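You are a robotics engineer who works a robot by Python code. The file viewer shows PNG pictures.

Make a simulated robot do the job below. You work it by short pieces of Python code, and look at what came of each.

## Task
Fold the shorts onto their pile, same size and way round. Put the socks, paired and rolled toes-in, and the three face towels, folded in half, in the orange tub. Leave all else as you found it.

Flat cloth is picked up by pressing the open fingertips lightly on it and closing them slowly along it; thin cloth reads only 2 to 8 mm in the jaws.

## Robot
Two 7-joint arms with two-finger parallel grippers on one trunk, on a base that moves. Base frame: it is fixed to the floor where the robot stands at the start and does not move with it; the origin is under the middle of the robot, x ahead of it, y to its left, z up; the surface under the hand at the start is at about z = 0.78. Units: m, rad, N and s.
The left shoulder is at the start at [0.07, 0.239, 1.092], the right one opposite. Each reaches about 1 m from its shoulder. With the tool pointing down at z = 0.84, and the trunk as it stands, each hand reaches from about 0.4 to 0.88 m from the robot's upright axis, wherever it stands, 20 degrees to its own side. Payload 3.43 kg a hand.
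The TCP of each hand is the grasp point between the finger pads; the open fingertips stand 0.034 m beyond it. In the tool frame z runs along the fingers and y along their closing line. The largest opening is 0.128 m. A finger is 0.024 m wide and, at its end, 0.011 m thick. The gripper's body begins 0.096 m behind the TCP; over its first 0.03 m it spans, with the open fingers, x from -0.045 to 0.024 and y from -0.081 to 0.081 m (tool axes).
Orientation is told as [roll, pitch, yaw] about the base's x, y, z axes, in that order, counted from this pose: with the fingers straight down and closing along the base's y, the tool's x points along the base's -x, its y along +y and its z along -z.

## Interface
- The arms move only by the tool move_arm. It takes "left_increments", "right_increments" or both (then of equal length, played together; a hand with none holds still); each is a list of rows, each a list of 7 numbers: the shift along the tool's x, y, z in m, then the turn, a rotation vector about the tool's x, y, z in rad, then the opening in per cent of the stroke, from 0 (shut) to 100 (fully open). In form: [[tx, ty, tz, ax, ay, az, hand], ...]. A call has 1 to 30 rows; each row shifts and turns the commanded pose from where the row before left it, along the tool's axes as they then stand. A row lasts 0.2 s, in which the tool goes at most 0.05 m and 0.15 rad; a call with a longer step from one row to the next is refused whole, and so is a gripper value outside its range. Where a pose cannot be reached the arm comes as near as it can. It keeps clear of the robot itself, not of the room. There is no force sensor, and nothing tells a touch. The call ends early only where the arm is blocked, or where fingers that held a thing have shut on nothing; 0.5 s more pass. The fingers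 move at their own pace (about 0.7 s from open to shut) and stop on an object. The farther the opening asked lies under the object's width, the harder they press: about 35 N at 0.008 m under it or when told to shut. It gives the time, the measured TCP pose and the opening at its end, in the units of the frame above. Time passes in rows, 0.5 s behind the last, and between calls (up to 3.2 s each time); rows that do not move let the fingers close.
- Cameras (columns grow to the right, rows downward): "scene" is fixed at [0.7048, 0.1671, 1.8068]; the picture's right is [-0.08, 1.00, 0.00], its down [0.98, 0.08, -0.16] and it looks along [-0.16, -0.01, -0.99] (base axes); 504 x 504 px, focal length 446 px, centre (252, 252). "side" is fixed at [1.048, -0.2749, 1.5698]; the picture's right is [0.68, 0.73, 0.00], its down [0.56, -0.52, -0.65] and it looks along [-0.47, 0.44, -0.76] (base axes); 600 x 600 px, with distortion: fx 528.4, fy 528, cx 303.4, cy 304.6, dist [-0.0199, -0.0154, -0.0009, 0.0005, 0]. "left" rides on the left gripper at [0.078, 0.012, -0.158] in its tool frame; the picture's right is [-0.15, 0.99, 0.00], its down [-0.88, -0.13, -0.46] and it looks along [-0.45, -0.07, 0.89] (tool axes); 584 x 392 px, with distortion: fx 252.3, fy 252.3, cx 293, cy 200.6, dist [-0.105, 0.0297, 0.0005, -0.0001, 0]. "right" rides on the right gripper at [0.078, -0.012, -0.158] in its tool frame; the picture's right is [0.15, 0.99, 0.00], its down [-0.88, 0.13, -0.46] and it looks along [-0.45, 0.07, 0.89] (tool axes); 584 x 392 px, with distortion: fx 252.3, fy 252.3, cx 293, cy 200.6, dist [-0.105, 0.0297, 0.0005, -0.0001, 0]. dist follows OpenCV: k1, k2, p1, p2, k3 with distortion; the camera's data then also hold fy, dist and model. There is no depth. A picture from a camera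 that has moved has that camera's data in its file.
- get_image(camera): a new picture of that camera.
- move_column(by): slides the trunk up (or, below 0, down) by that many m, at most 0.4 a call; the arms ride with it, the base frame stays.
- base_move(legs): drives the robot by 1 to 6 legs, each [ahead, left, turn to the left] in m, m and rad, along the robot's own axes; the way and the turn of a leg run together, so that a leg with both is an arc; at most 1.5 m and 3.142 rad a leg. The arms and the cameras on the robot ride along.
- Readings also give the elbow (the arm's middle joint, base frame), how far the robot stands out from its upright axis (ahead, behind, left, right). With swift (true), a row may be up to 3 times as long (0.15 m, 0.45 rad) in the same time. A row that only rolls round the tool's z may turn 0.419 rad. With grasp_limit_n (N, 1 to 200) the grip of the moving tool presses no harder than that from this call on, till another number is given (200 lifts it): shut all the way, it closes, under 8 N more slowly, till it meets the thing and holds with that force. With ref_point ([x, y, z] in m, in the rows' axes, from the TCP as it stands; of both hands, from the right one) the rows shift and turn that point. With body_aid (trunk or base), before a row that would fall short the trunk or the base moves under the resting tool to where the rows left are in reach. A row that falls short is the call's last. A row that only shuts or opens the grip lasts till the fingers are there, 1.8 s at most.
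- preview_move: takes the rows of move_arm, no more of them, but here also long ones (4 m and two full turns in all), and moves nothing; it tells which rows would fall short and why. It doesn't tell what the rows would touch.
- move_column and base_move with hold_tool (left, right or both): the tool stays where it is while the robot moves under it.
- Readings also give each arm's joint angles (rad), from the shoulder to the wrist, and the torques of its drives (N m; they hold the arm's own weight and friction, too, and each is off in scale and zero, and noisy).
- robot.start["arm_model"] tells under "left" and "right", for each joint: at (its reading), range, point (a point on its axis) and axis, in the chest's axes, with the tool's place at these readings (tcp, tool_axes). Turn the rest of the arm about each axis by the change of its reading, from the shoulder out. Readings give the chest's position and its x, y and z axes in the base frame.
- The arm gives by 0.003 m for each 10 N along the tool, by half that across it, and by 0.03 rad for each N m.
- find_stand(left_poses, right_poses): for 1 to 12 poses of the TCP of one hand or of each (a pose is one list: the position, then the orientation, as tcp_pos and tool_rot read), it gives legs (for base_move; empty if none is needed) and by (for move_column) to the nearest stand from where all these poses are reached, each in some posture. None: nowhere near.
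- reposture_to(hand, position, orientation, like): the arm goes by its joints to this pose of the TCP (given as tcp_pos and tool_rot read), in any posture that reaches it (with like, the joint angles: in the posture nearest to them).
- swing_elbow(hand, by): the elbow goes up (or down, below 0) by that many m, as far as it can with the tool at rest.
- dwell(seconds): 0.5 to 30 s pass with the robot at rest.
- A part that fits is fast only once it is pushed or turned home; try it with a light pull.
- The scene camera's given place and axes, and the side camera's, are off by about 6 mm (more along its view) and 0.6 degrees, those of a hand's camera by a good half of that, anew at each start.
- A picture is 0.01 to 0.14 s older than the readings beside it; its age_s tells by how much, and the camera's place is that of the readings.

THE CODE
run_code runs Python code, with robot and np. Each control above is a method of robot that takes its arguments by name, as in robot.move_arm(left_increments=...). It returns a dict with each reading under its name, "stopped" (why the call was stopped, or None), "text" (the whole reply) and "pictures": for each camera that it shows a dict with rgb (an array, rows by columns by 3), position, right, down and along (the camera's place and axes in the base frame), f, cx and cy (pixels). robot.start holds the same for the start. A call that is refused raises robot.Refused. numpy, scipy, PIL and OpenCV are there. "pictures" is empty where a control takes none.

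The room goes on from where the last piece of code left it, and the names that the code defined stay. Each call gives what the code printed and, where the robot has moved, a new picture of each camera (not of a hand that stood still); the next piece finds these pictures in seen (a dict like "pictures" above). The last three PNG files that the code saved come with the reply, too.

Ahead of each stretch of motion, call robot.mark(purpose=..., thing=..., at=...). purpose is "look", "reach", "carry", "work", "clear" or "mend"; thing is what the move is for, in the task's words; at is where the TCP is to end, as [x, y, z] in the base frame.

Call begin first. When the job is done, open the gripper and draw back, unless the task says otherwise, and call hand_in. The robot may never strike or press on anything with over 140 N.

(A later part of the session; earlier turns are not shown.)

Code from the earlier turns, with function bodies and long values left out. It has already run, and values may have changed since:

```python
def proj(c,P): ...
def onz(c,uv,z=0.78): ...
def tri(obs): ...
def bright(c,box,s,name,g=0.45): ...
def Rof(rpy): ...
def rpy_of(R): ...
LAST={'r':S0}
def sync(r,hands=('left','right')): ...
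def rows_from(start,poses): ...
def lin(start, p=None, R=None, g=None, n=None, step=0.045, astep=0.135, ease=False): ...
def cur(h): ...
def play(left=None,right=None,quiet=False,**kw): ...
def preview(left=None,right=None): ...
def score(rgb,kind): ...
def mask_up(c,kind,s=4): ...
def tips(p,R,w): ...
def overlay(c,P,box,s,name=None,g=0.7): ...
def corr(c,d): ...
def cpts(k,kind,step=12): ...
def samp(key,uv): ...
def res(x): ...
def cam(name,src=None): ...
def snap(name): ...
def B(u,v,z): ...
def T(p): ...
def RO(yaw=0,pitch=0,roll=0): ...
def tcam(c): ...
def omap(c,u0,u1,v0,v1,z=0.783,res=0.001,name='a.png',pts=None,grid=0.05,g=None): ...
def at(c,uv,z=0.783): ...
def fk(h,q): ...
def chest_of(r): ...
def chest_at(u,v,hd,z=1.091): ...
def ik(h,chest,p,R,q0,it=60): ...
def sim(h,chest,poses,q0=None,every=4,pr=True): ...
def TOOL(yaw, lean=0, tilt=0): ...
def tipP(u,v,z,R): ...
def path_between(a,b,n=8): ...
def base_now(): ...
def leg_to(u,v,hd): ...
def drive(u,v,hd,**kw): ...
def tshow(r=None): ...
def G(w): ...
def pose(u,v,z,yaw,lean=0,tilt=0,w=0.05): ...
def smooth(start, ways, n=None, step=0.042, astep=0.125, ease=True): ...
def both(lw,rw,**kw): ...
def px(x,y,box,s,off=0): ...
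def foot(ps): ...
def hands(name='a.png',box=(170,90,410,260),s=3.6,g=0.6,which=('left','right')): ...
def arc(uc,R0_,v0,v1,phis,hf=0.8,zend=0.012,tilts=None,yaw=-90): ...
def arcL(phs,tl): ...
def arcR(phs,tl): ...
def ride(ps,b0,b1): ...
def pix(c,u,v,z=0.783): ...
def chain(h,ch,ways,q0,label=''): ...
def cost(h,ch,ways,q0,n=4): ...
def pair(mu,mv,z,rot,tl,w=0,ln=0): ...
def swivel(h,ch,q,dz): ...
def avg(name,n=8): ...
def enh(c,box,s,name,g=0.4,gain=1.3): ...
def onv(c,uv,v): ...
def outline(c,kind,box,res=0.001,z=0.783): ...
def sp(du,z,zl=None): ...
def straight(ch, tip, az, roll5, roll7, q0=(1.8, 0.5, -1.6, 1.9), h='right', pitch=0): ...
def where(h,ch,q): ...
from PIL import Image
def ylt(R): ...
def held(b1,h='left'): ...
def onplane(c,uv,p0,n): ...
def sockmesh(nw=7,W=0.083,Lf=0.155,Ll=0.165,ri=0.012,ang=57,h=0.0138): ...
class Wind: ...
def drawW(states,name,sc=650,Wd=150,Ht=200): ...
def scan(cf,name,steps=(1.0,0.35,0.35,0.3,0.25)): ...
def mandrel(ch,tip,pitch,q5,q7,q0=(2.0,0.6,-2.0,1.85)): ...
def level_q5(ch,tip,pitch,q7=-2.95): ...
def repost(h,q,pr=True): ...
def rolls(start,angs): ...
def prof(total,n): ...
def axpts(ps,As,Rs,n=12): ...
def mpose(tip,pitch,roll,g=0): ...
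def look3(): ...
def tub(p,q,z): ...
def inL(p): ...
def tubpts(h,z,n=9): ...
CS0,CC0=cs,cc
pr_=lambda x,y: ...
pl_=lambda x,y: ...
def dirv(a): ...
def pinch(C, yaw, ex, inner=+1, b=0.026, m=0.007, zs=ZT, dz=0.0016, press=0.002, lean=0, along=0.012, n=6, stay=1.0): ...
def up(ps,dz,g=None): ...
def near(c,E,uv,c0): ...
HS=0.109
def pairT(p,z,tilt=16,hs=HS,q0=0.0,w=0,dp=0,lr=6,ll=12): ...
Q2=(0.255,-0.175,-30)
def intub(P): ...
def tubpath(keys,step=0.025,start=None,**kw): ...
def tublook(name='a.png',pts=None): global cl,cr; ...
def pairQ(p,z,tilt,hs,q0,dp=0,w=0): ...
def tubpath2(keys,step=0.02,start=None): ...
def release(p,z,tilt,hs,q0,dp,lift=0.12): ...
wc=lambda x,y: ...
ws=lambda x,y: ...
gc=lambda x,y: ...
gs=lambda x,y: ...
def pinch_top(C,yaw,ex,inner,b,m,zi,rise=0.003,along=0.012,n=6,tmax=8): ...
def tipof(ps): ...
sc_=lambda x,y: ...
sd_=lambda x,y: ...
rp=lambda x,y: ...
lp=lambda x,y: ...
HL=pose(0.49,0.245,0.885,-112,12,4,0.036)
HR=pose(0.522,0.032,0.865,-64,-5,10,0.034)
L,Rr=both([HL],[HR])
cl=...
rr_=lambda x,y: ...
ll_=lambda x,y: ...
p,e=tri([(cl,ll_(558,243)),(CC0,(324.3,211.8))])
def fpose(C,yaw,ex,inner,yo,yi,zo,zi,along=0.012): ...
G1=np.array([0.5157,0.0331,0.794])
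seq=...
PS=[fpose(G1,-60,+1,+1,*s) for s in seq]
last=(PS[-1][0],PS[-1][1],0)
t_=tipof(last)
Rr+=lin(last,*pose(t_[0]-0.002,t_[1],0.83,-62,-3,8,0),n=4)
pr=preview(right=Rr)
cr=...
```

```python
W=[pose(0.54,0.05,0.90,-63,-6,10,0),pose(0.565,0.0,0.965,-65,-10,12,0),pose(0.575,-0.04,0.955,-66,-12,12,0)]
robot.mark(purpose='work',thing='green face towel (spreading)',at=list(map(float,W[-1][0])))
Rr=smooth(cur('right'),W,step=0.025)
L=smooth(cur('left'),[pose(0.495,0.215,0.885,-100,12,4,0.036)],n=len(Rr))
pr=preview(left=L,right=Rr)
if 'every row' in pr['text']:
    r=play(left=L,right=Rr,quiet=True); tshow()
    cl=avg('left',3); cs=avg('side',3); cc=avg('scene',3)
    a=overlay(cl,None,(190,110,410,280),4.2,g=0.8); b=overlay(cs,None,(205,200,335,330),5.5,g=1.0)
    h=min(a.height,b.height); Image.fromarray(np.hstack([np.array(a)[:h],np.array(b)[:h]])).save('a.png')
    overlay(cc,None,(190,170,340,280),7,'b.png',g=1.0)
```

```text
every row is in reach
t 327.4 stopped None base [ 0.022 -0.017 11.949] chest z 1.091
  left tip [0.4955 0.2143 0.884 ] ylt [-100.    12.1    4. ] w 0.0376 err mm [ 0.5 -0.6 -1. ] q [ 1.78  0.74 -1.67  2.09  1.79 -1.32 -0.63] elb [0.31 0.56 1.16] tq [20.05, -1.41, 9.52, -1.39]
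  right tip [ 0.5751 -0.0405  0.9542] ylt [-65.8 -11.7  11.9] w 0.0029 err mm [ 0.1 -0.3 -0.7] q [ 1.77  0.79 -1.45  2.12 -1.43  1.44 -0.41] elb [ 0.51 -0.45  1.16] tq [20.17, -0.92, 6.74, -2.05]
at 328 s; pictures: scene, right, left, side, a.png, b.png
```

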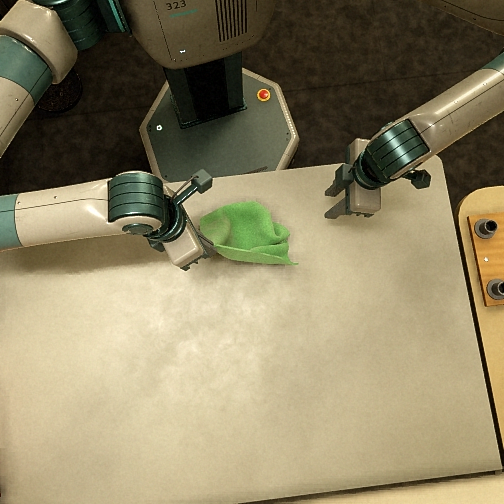

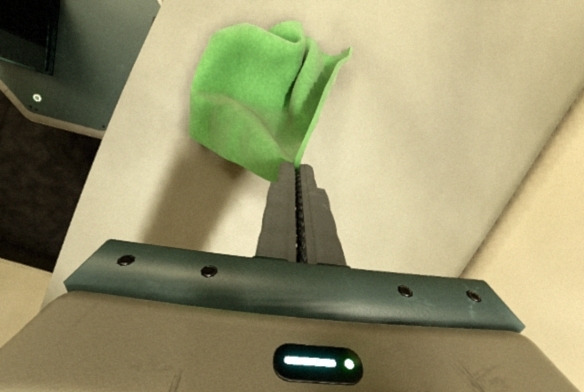

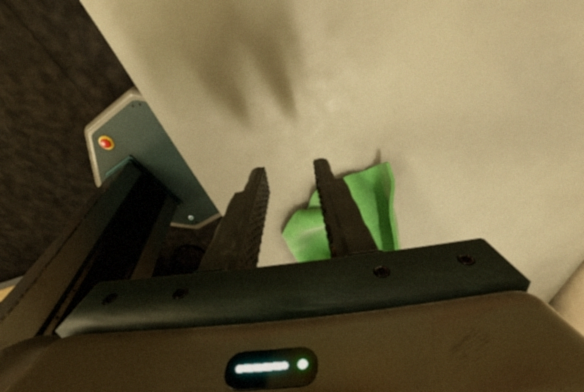

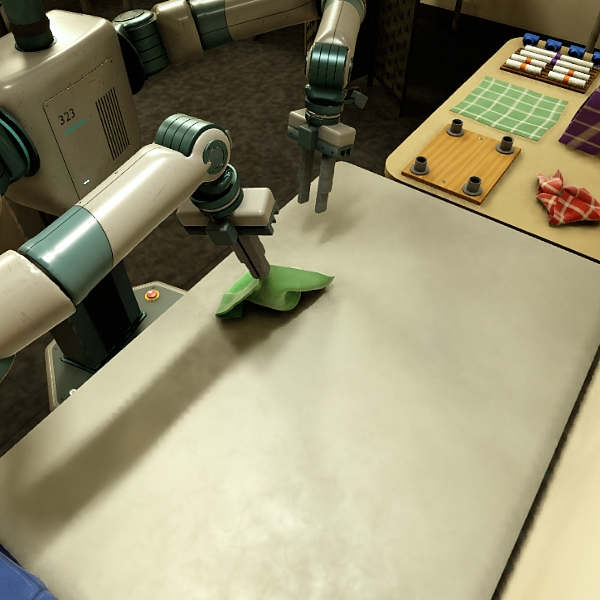

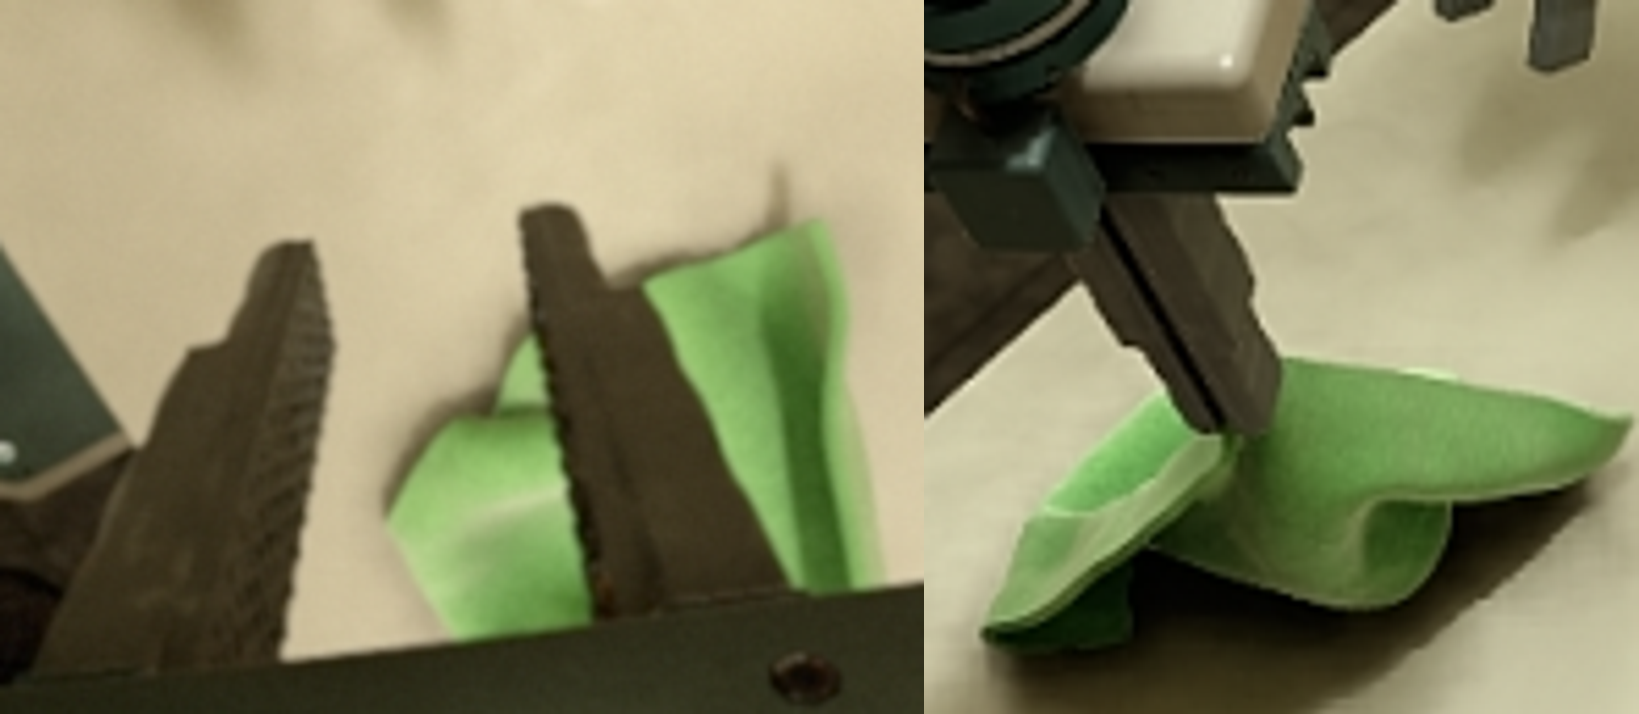

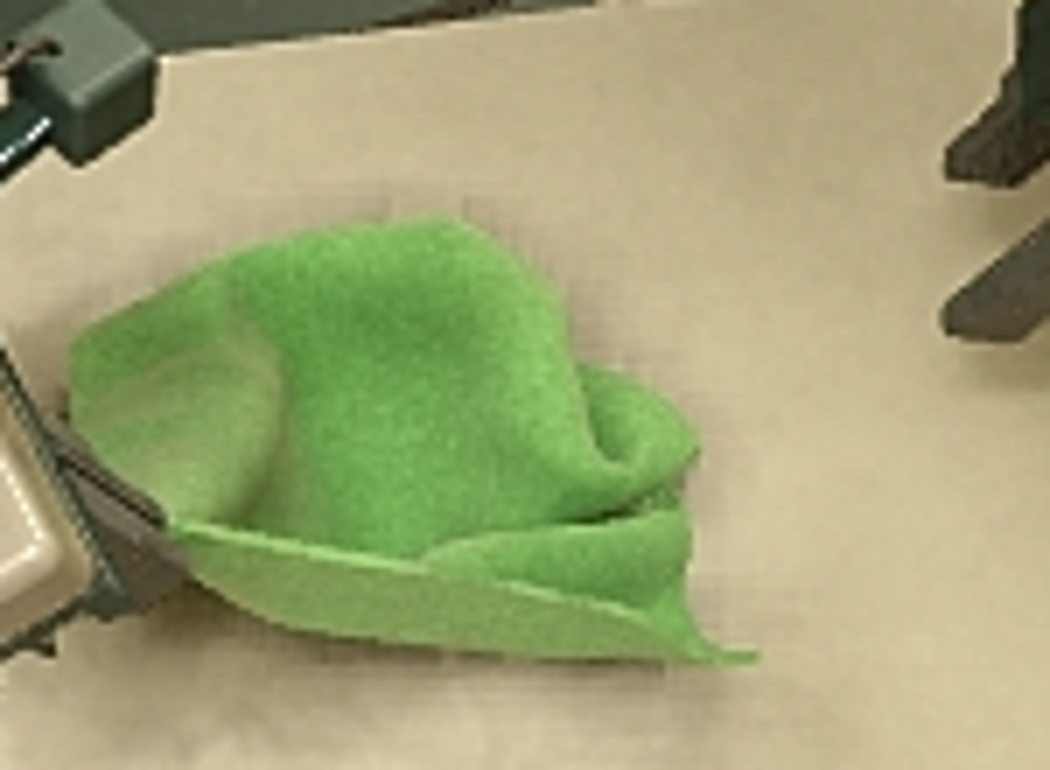

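```python
cr=avg('right',3)
ll_=lambda x,y:px(x,y,(190,110),4.2); sd_=lambda x,y:px(x,y,(205,200),5.5,924); sc_=lambda x,y:px(x,y,(190,170),7)
p,e=tri([(cl,ll_(820,219)),(cs,sd_(1632,417)),(cc,sc_(757,656)),(cr,(351,47.5))]); G2=T(p); print('G2',G2.round(4),e)
def match(c0,uv,c1,E,z0=0.78,z1=0.96):
    zs=np.linspace(z0,z1,361); P=np.array([onz(c0,uv,z)[0] for z in zs]); U=proj(c1,P)
    Ed=np.vstack([np.linspace(E[i],E[i+1],20) for i in range(len(E)-1)]); d=np.linalg.norm(U[:,None]-Ed[None],axis=2).min(1); i=d.argmin(); return T(P[i]).round(4),round(d[i],1)
Etop=np.array([sd_(*x) for x in [(1632,417),(1600,412),(1560,400),(1500,385),(1400,368),(1285,358)]])
for x in [(720,655),(690,643),(650,615),(560,595)]: print('top',match(cc,sc_(*x),cs,Etop))
Eside=np.array([ll_(*x) for x in [(820,219),(780,232),(740,250),(700,263),(650,283)]])
for x in [(715,648),(695,632),(685,600),(688,540)]: print('side',match(cc,sc_(*x),cl,Eside,z1=0.85))
overlay(cr,None,(280,15,380,105),9,'a.png',g=0.9)
```

```text
G2 [0.6012 0.1415 0.8071] [0.0018, 0.0008, 0.0006, 0.002]
top (array([0.6016, 0.1276, 0.8215]), np.float64(0.1))
top (array([0.5978, 0.1179, 0.83  ]), np.float64(0.0))
top (array([0.5892, 0.1057, 0.841 ]), np.float64(0.3))
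top (array([0.584 , 0.0772, 0.8685]), np.float64(0.2))
side (array([0.5951, 0.1298, 0.7899]), np.float64(0.0))
side (array([0.5884, 0.1246, 0.7843]), np.float64(0.1))
side (array([0.5774, 0.1228, 0.7833]), np.float64(0.2))
side (array([0.5585, 0.1259, 0.7882]), np.float64(0.2))
at 328 s; pictures: a.png
```

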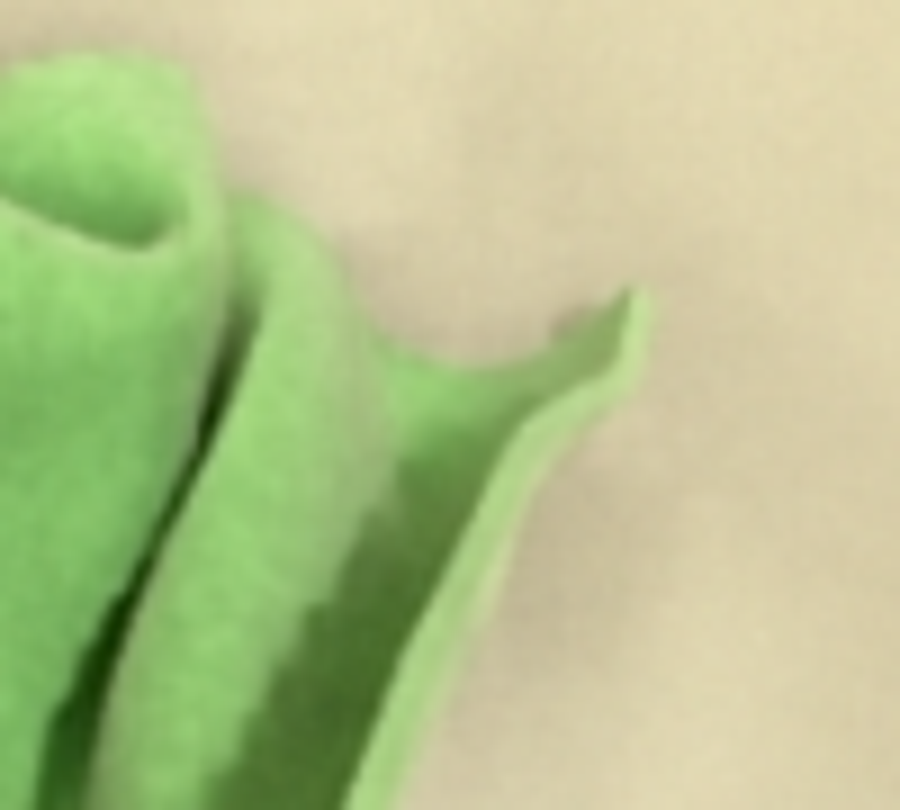

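```python
GL=pose(0.5985,0.1215,0.8005,-96,35,0,0.032)
PRE=(GL[0]-0.045*GL[1][:,2],GL[1],G(0.034))
robot.mark(purpose='reach',thing='green face towel',at=list(map(float,GL[0])))
L=smooth(cur('left'),[PRE,GL],step=0.025)
L+=lin(GL,g=0,n=4)+[(GL[0],GL[1],0)]*2
pr=preview(left=L)
if 'every row' in pr['text']:
    r=play(left=L,quiet=True,grasp_limit_n=18); tshow()
    cl=avg('left',3); cs=avg('side',3); cr=avg('right',3)
    a=overlay(cl,None,(230,120,360,240),5,g=0.8); b=overlay(cs,None,(270,215,390,315),6,g=1.0); c_=overlay(cr,None,(290,10,390,110),6,g=0.9)
    Image.fromarray(np.hstack([a,b,c_])).save('a.png')
```

```text
every row is in reach
t 332.2 stopped None base [ 0.022 -0.017 11.949] chest z 1.0934
  left tip [0.5993 0.1214 0.8003] ylt [-96.2  35.1  -0.1] w 0.0032 err mm [ 1.  -0.1 -0.3] q [ 1.46  0.56 -1.59  1.62  1.97 -1.1  -0.96] elb [0.37 0.51 1.05] tq [24.69, 0.52, 10.72, 0.17]
  right tip [ 0.5754 -0.041   0.9541] ylt [-65.7 -12.1  12.1] w 0.0029 err mm [ 0.4 -1.1 -0.9] q [ 1.76  0.8  -1.45  2.12 -1.43  1.44 -0.41] elb [ 0.51 -0.45  1.16] tq [19.76, -1.15, 6.83, -1.75]
at 332 s; pictures: scene, left, side, a.png
```

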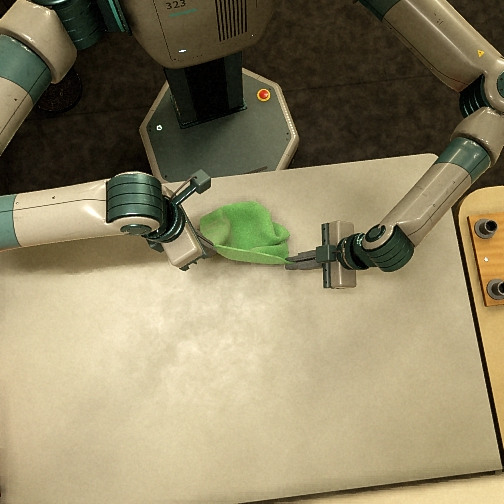

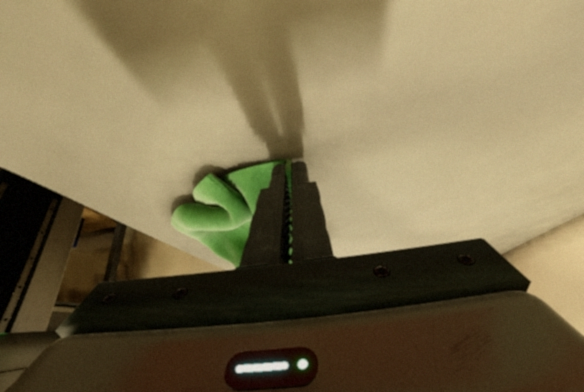

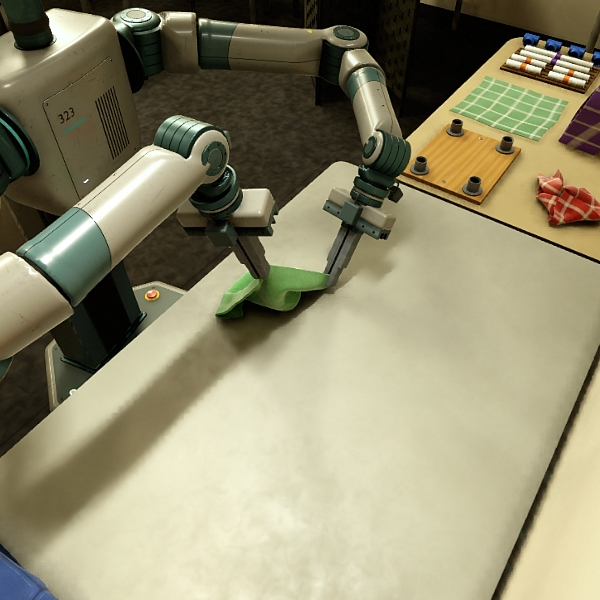

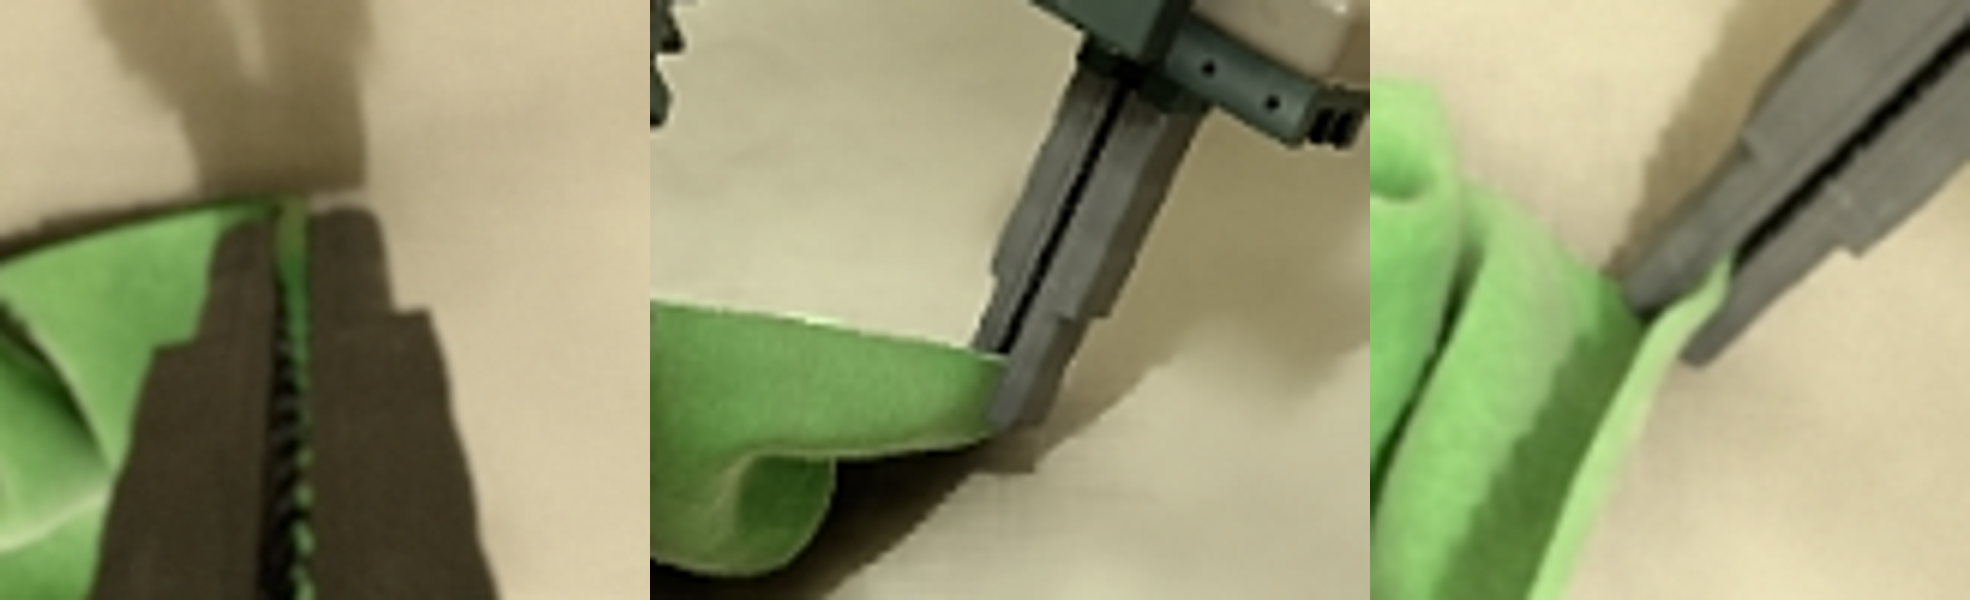

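```python
def pairT(p,z,tilt=16,hs=HS,q0=0.0,w=0,dp=0,lr=6,ll=8):
    return pose(*tub(p+dp,q0+hs,z),-83.5,ll,tilt,w),pose(*tub(p-dp,q0-hs,z),-83.5,lr,tilt,w)
a,b=pairT(-0.10,1.115,22,q0=0.04,hs=0.110)
a0,b0_=ride(a,Q2,base_now()),ride(b,Q2,base_now()); print(tipof(a0).round(3),tipof(b0_).round(3))
robot.mark(purpose='work',thing='green face towel (spreading)',at=list(map(float,b0_[0])))
L,Rr=both([pose(0.60,0.135,0.93,-85,20,8,0),pose(0.63,0.095,1.06,-66,10,17,0),a0],[pose(0.60,-0.062,1.01,-66,-10,14,0),pose(0.705,-0.108,1.08,-60,-3,18,0),b0_],step=0.033)
print([round(float(np.linalg.norm(tipof(l)-tipof(r_))),3) for l,r_ in zip(L,Rr)])
```

```text
[0.68  0.031 1.115] [ 0.845 -0.115  1.115]
[0.228, 0.233, 0.236, 0.241, 0.247, 0.25, 0.249, 0.244, 0.24, 0.238, 0.233, 0.227, 0.222, 0.22]
at 332 s; pictures: none, as the robot has not moved
```

```python
L,Rr=both([pose(0.60,0.125,0.93,-85,20,8,0),pose(0.63,0.085,1.06,-66,10,17,0),a0],[pose(0.60,-0.055,1.01,-66,-10,14,0),pose(0.705,-0.10,1.08,-60,-3,18,0),b0_],step=0.03)
def keep(L,Rr,ds):
    oL,oR=[],[]
    for l,r_,d in zip(L,Rr,ds):
        a=l[0]+l[1][:,2]*0.034; b=r_[0]+r_[1][:,2]*0.034; n=np.linalg.norm(a-b); k=(a-b)/n*(d-n)/2
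        oL.append((l[0]+k,l[1],l[2])); oR.append((r_[0]-k,r_[1],r_[2]))
    return oL,oR
L,Rr=keep(L,Rr,np.interp(np.arange(len(L)),[0,3,len(L)-1],[0.223,0.218,0.220]))
pr=preview(left=L,right=Rr)
if 'every row' in pr['text']:
    r=play(left=L,right=Rr,quiet=True); tshow(); hands('b.png',box=(150,0,440,270),s=3,g=0.9)
```

```text
every row is in reach
t 336.7 stopped None base [ 0.022 -0.017 11.949] chest z 1.0917
  left tip [0.681  0.031  1.1143] ylt [-41.5   8.   22.1] w 0.003 err mm [ 0.6 -0.4 -0.7] q [ 2.21 -0.04 -1.76  1.26  1.83 -1.57  0.34] elb [0.39 0.26 1.34] tq [22.13, 6.95, 7.5, -5.37]
  right tip [ 0.8458 -0.1149  1.1147] ylt [-41.6   6.2  22.2] w 0.0027 err mm [ 0.6 -0.4 -0.4] q [ 1.91  0.6  -1.4   1.18 -1.54  1.62 -1.63] elb [ 0.52 -0.38  1.22] tq [26.01, -2.24, 6.33, -0.24]
at 337 s; pictures: scene, right, left, side, b.png
```

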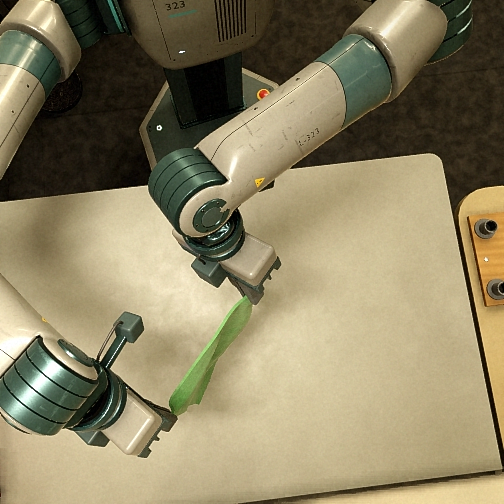

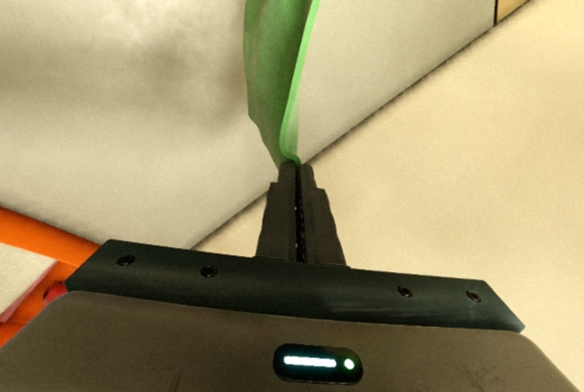

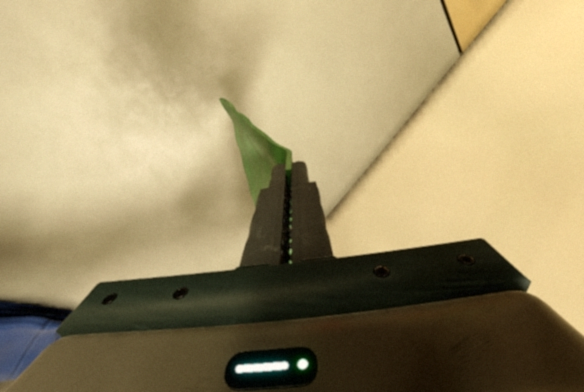

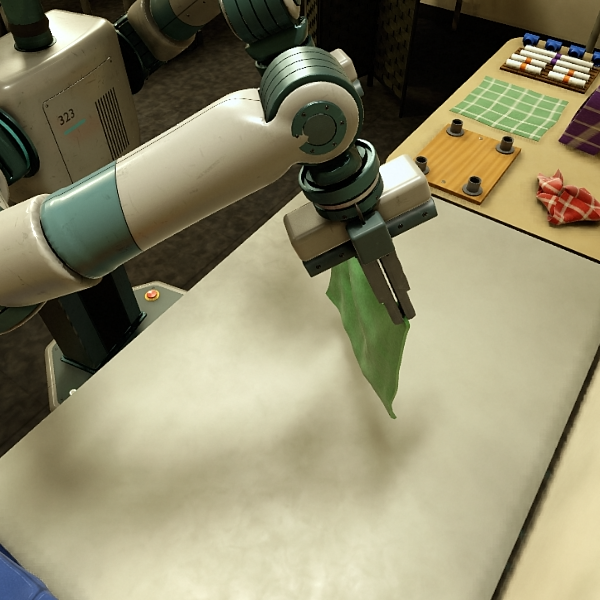

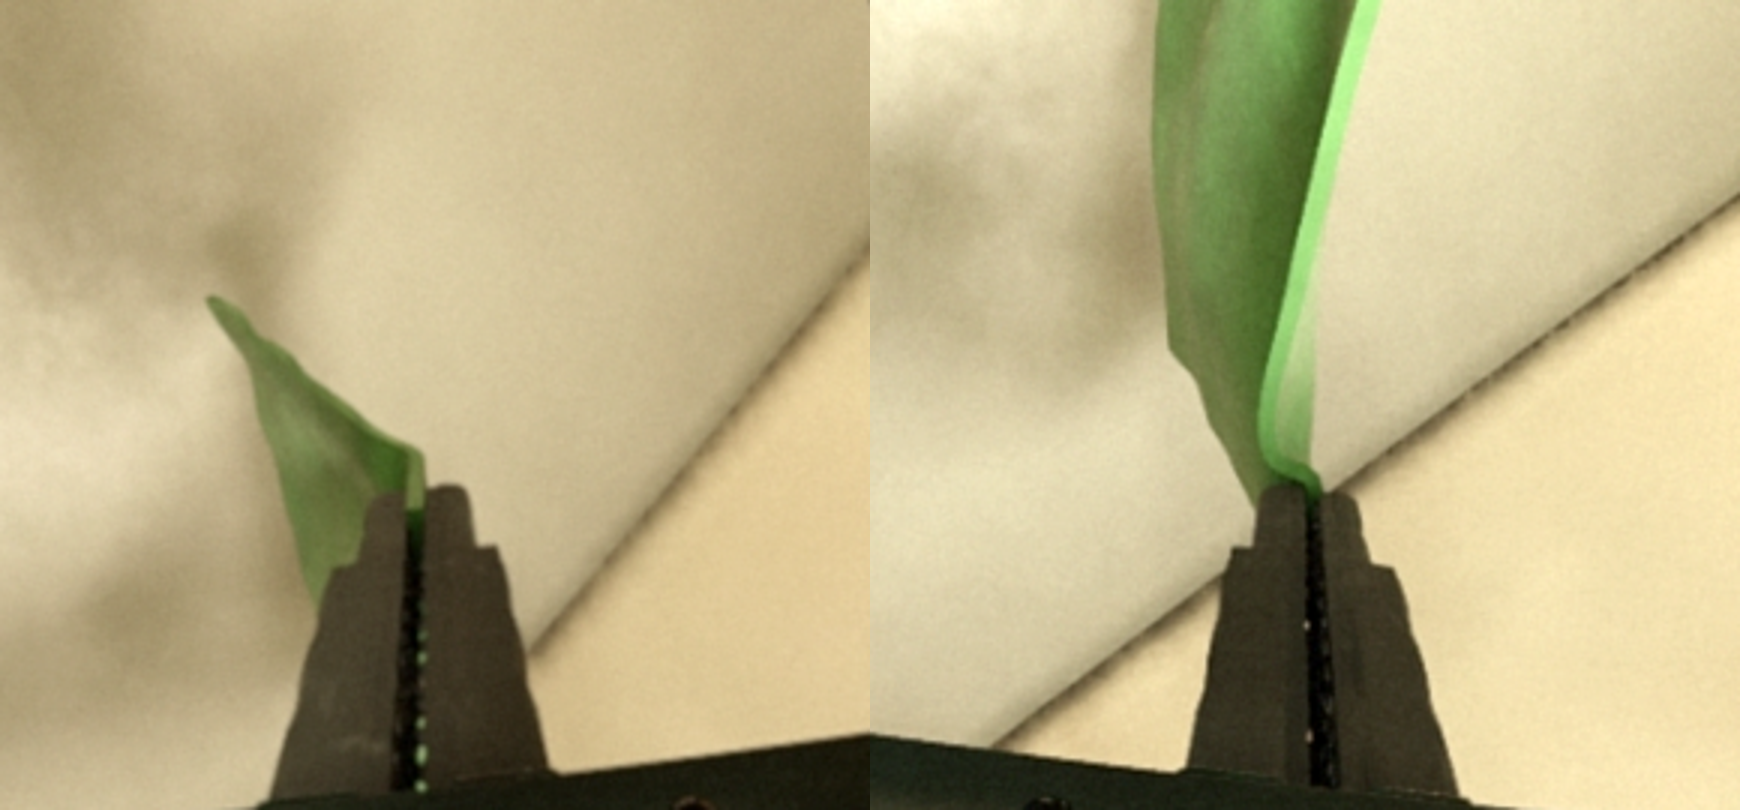

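```python
cs=snap('side'); cl=snap('left'); cr=snap('right')
p,e=tri([(cs,(326.5,293)),(cl,(219,98.5))]); BL=T(p); print('BL',BL.round(4),e)
p,e=tri([(cs,(394,418)),(cr,(249.5,115.5))]); BR=T(p); print('BR',BR.round(4),e,np.linalg.norm(BR-BL))
robot.mark(purpose='carry',thing='green face towel',at=list(map(float,pairT(-0.11,1.06)[1][0])))
r=drive(*Q2); tshow()
L,Rr=tubpath2([(-0.104,1.112,22,0.111,0.012,0),(-0.112,1.085,21,0.112,-0.010,0),(-0.118,1.056,20,0.112,-0.012,0)],step=0.018)
pr=preview(left=L,right=Rr)
if 'every row' in pr['text']:
    r=play(left=L,right=Rr,quiet=True); tshow()
```

```text
BL [0.65   0.0385 0.8811] [0.0001, 0.0001]
BR [ 0.8675 -0.1138  0.8945] [0.0006, 0.0006] 0.2658701275457525
base [  0.26   -0.176 -30.164] stopped None
t 340.9 stopped None base [  0.26   -0.176 -30.164] chest z 1.0918
  left tip [ 0.7763 -0.5828  1.1145] ylt [-83.7   8.1  22.1] w 0.003 err mm [0. 0. 0.] q [ 2.21 -0.04 -1.76  1.27  1.83 -1.57  0.34] elb [ 0.71 -0.22  1.34] tq [22.15, 6.26, 7.56, -5.92]
  right tip [ 0.8002 -0.801   1.1153] ylt [-83.7   6.3  22.2] w 0.0027 err mm [0. 0. 0.] q [ 1.91  0.6  -1.4   1.18 -1.54  1.61 -1.63] elb [ 0.39 -0.78  1.22] tq [25.7, -1.96, 5.91, -0.64]
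every row is in reach
t 343.5 stopped None base [  0.26   -0.176 -30.164] chest z 1.0915
  left tip [ 0.7657 -0.6311  1.0561] ylt [-83.7   8.   19.8] w 0.003 err mm [ 0.3 -0.2  0.2] q [ 2.11 -0.14 -1.79  1.16  1.8  -1.51  0.34] elb [ 0.7  -0.26  1.3 ] tq [23.52, 6.32, 7.42, -5.35]
  right tip [ 0.7899 -0.8543  1.0554] ylt [-83.5   5.8  20.1] w 0.0027 err mm [-1.  -1.  -0.6] q [ 1.83  0.65 -1.42  1.12 -1.56  1.57 -1.74] elb [ 0.38 -0.79  1.19] tq [25.82, -1.45, 6.34, 0.24]
at 344 s; pictures: scene, right, left, side
```

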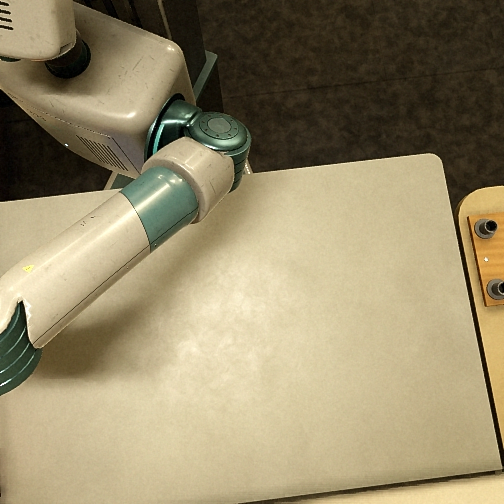

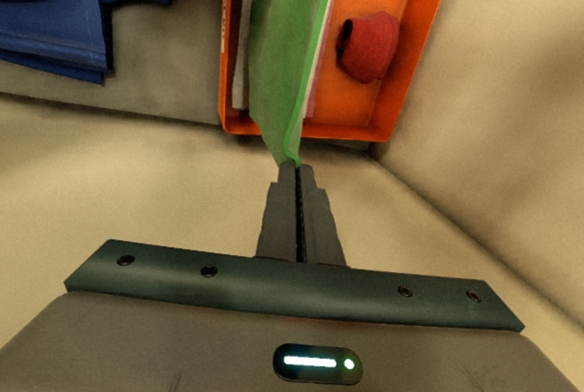

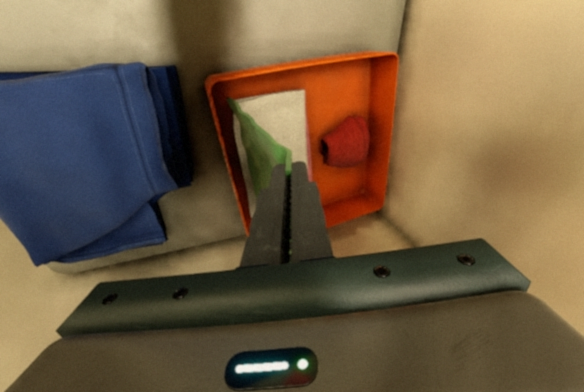

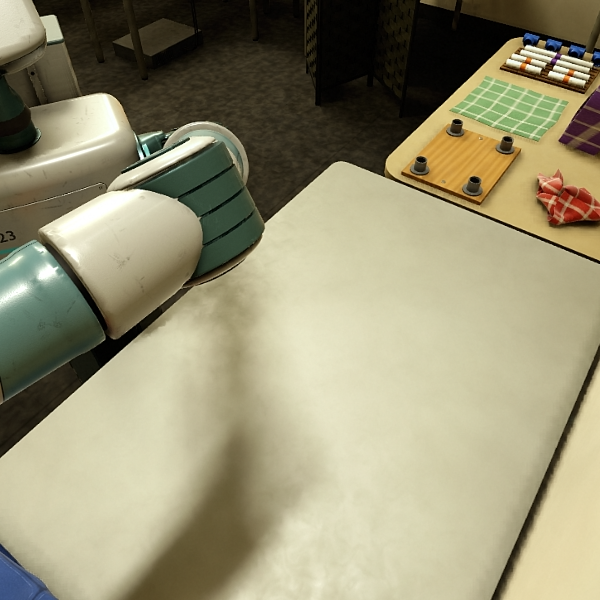

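```python
cr=avg('right',4); cl=avg('left',4)
P=tubpts(0.153,0.858)
a=overlay(cl,P,(185,35,405,255),4.0,g=0.8); b=overlay(cr,P,(200,0,420,220),4.0,g=0.8)
Image.fromarray(np.hstack([a,b])).save('a.png')
```

```text
at 344 s; pictures: a.png
```

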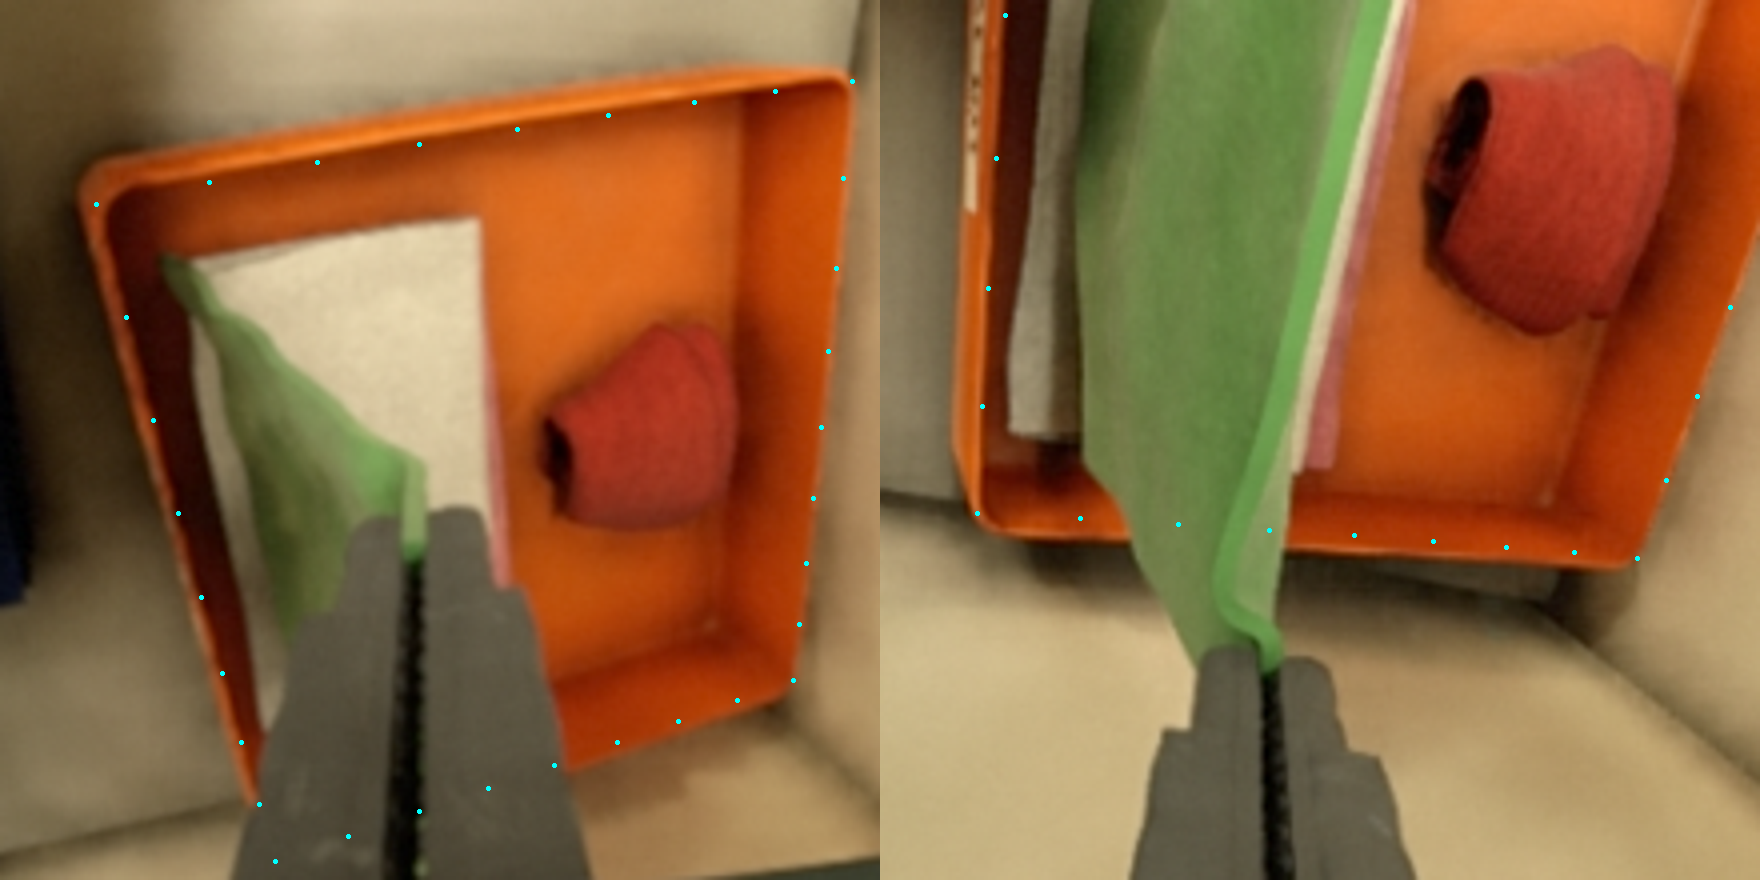

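```python
lp=lambda x,y:px(x,y,(185,35),4); rp=lambda x,y:px(x,y,(200,0),4,880)
for z in (0.822,0.832):
    print(z,'L',[intub(at(cl,lp(*x),z)) for x in [(161,259),(215,360),(250,480),(285,640)]])
    print(z,'R',[intub(at(cr,rp(*x),z)) for x in [(1084,465),(1082,330),(1078,200),(1086,50)]])
print('white',[intub(at(cr,rp(*x),0.798)) for x in [(1010,433),(1030,220),(1295,470)]],[intub(at(cl,lp(*x),0.798)) for x in [(192,262),(478,217)]])
print('rim',intub(at(cr,rp(982,520),0.858)),intub(at(cl,lp(100,195),0.858)))
```

```text
0.822 L [array([-0.1333,  0.125 ,  0.822 ]), array([-0.1217,  0.0828,  0.822 ]), array([-0.1185,  0.0291,  0.822 ]), array([-0.119 , -0.0535,  0.822 ])]
0.822 R [array([-0.1075, -0.1428,  0.822 ]), array([-0.1134, -0.0917,  0.822 ]), array([-0.1194, -0.0478,  0.822 ]), array([-0.1215, -0.0018,  0.822 ])]
0.832 L [array([-0.1342,  0.1269,  0.832 ]), array([-0.1229,  0.0856,  0.832 ]), array([-0.1197,  0.0333,  0.832 ]), array([-0.1203, -0.0473,  0.832 ])]
0.832 R [array([-0.1097, -0.14  ,  0.832 ]), array([-0.1155, -0.0901,  0.832 ]), array([-0.1213, -0.0474,  0.832 ]), array([-0.1234, -0.0025,  0.832 ])]
white [array([-0.134 , -0.1385,  0.798 ]), array([-0.1319, -0.0583,  0.798 ]), array([-0.0052, -0.1439,  0.798 ])] [array([-0.1192,  0.1169,  0.798 ]), array([0.0063, 0.1124, 0.798 ])]
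rim [-0.1512 -0.1555  0.858 ] [-0.1512  0.1556  0.858 ]
at 344 s; pictures: none, as the robot has not moved
```

```python
def tubpath3(keys,step=0.02):
    W=[]
    for k in keys:
        a,b=pairQ(*k[:6]); W.append((up(a,k[6]),up(b,-k[6])))
    sl,sr=cur('left'),cur('right')
    a=smooth(sl,[w[0] for w in W],step=step); b=smooth(sr,[w[1] for w in W],step=step); n=max(len(a),len(b))
    return smooth(sl,[w[0] for w in W],n=n),smooth(sr,[w[1] for w in W],n=n)
robot.mark(purpose='work',thing='green face towel (folding in the tub)',at=list(map(float,pairT(-0.09,0.81)[1][0])))
h_=0.112;q_=-0.013
L,Rr=tubpath3([(-0.114,1.044,20,h_,q_,0.010,0.004),(-0.112,1.031,20,h_,q_,0.011,0.0045),(-0.097,1.017,20,h_,q_,0.010,0.0045),(-0.064,0.989,20,h_,q_,0.007,0.0045),(-0.02,0.949,21,h_,q_,0.003,0.0045),(0.026,0.905,22,h_,q_,0,0.0045)],step=0.015)
pr=preview(left=L,right=Rr)
if 'every row' in pr['text']:
    r=play(left=L,right=Rr,quiet=True); tshow(); tublook()
```

```text
every row is in reach
t 348.2 stopped None base [  0.26   -0.176 -30.164] chest z 1.0924
  left tip [ 0.9086 -0.6164  0.9092] ylt [-83.6   8.   22. ] w 0.003 err mm [-0.  -0.8 -0.3] q [ 1.87 -0.06 -1.95  1.07  1.62 -1.31  0.21] elb [ 0.76 -0.26  1.21] tq [27.21, 3.61, 7.47, -4.52]
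  right tip [ 0.9343 -0.8393  0.8999] ylt [-83.6   6.   22. ] w 0.0027 err mm [ 0.3 -1.1 -0.6] q [ 1.62  0.3  -1.44  0.58 -1.63  1.29 -1.95] elb [ 0.51 -0.71  1.12] tq [30.65, 0.08, 3.18, 1.06]
at 348 s; pictures: scene, right, left, side, a.png
```

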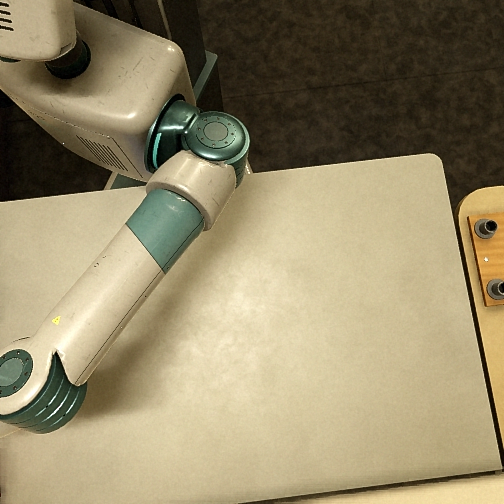

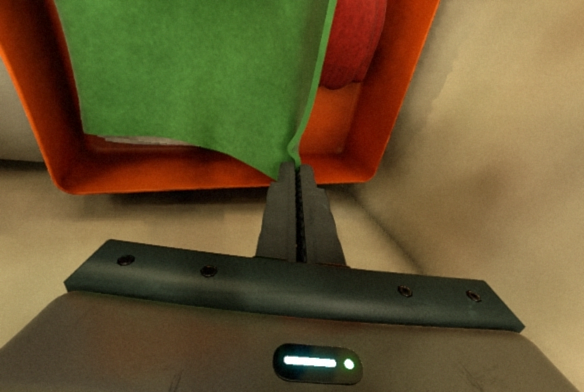

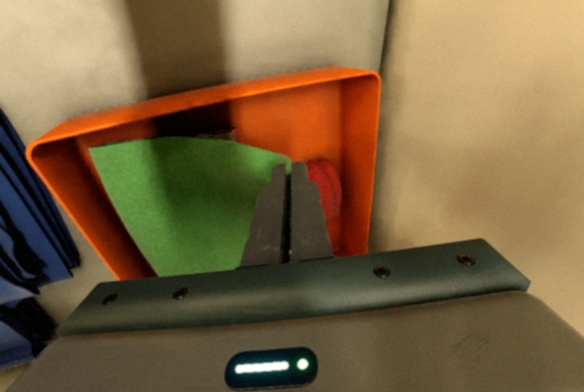

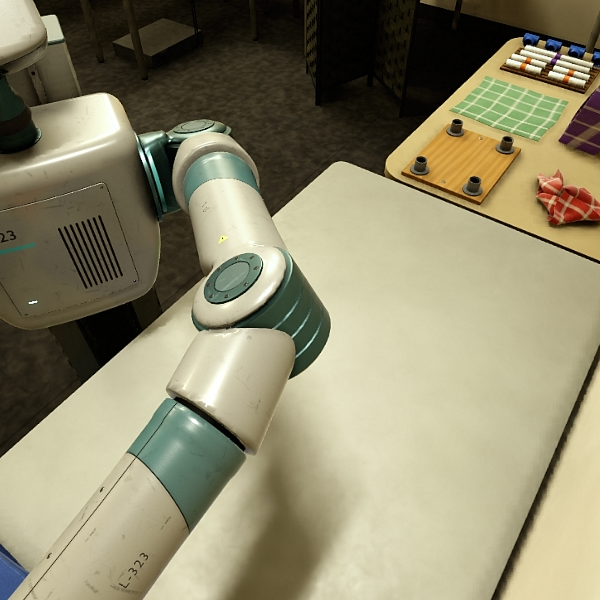

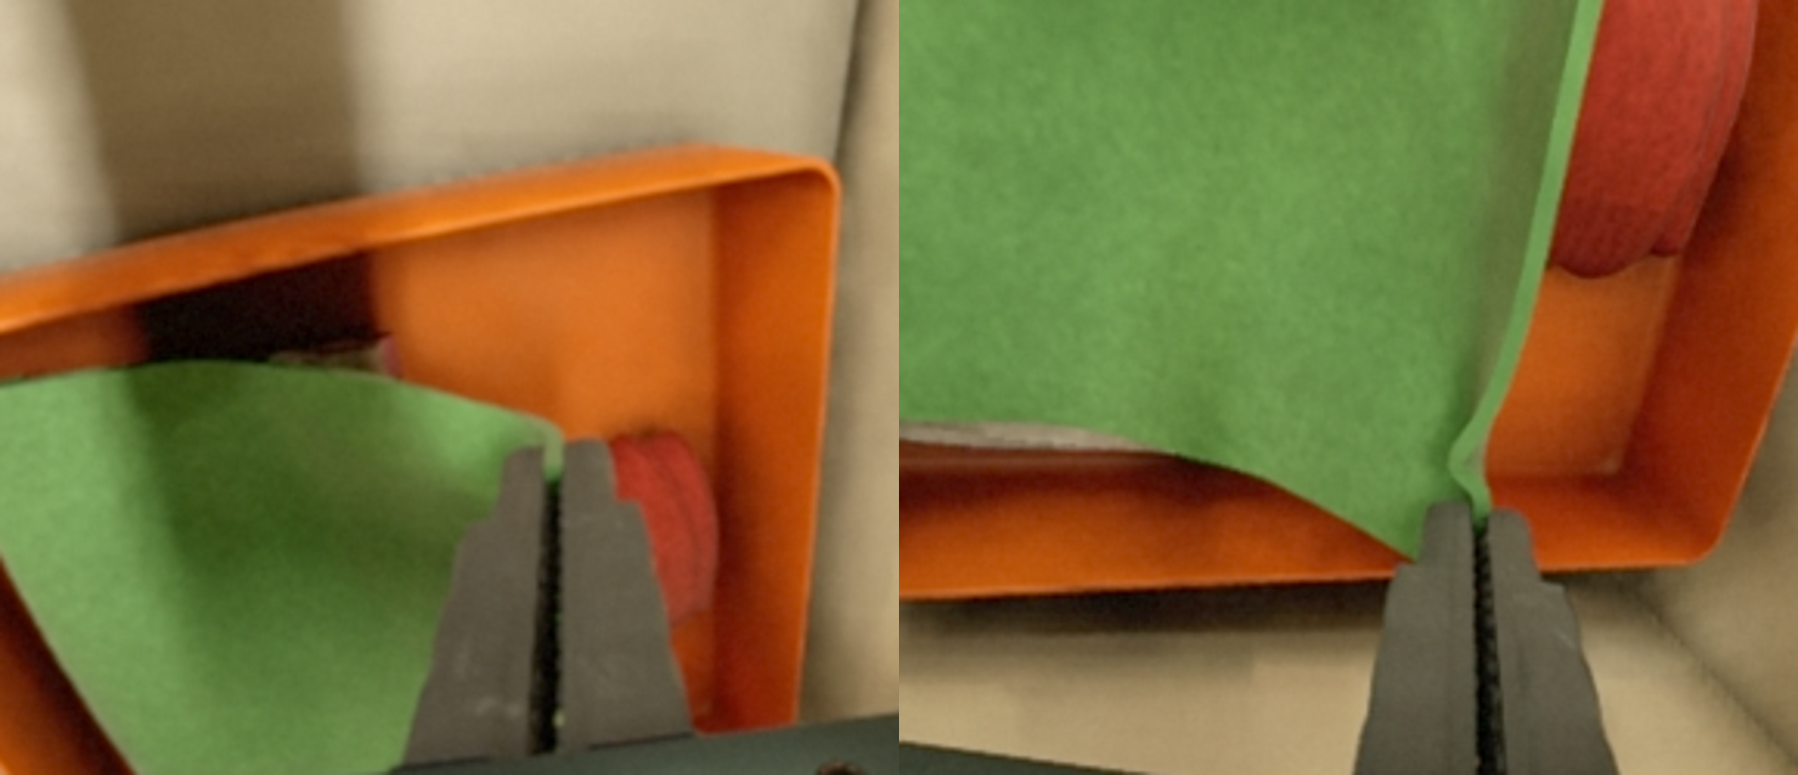

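```python
a=overlay(cl,None,(70,120,200,290),4.7,g=0.6); b=overlay(cr,None,(40,0,210,170),4.7,g=0.6)
Image.fromarray(np.hstack([a,b])).save('a.png')
for z in (0.797,0.803):
    print(z,'L',[intub(at(cl,x,z)) for x in [(88.5,148),(108,196),(128,233),(155,272),(150,139)]])
    print(z,'R',[intub(at(cr,x,z)) for x in [(83.5,133),(78,85),(62,10),(150,136)]])
```

```text
0.797 L [array([-0.1377,  0.1304,  0.797 ]), array([-0.1446,  0.0763,  0.797 ]), array([-0.1468,  0.0238,  0.797 ]), array([-0.1444, -0.0484,  0.797 ]), array([-0.0809,  0.1239,  0.797 ])]
0.797 R [array([-0.146 , -0.1319,  0.797 ]), array([-0.1413, -0.0893,  0.797 ]), array([-0.1395, -0.0368,  0.797 ]), array([-0.0887, -0.134 ,  0.797 ])]
0.803 L [array([-0.1354,  0.1319,  0.803 ]), array([-0.1422,  0.0789,  0.803 ]), array([-0.1445,  0.0275,  0.803 ]), array([-0.1421, -0.0431,  0.803 ]), array([-0.0799,  0.1255,  0.803 ])]
0.803 R [array([-0.144 , -0.1297,  0.803 ]), array([-0.1395, -0.088 ,  0.803 ]), array([-0.1376, -0.0367,  0.803 ]), array([-0.0881, -0.1317,  0.803 ])]
at 348 s; pictures: a.png
```

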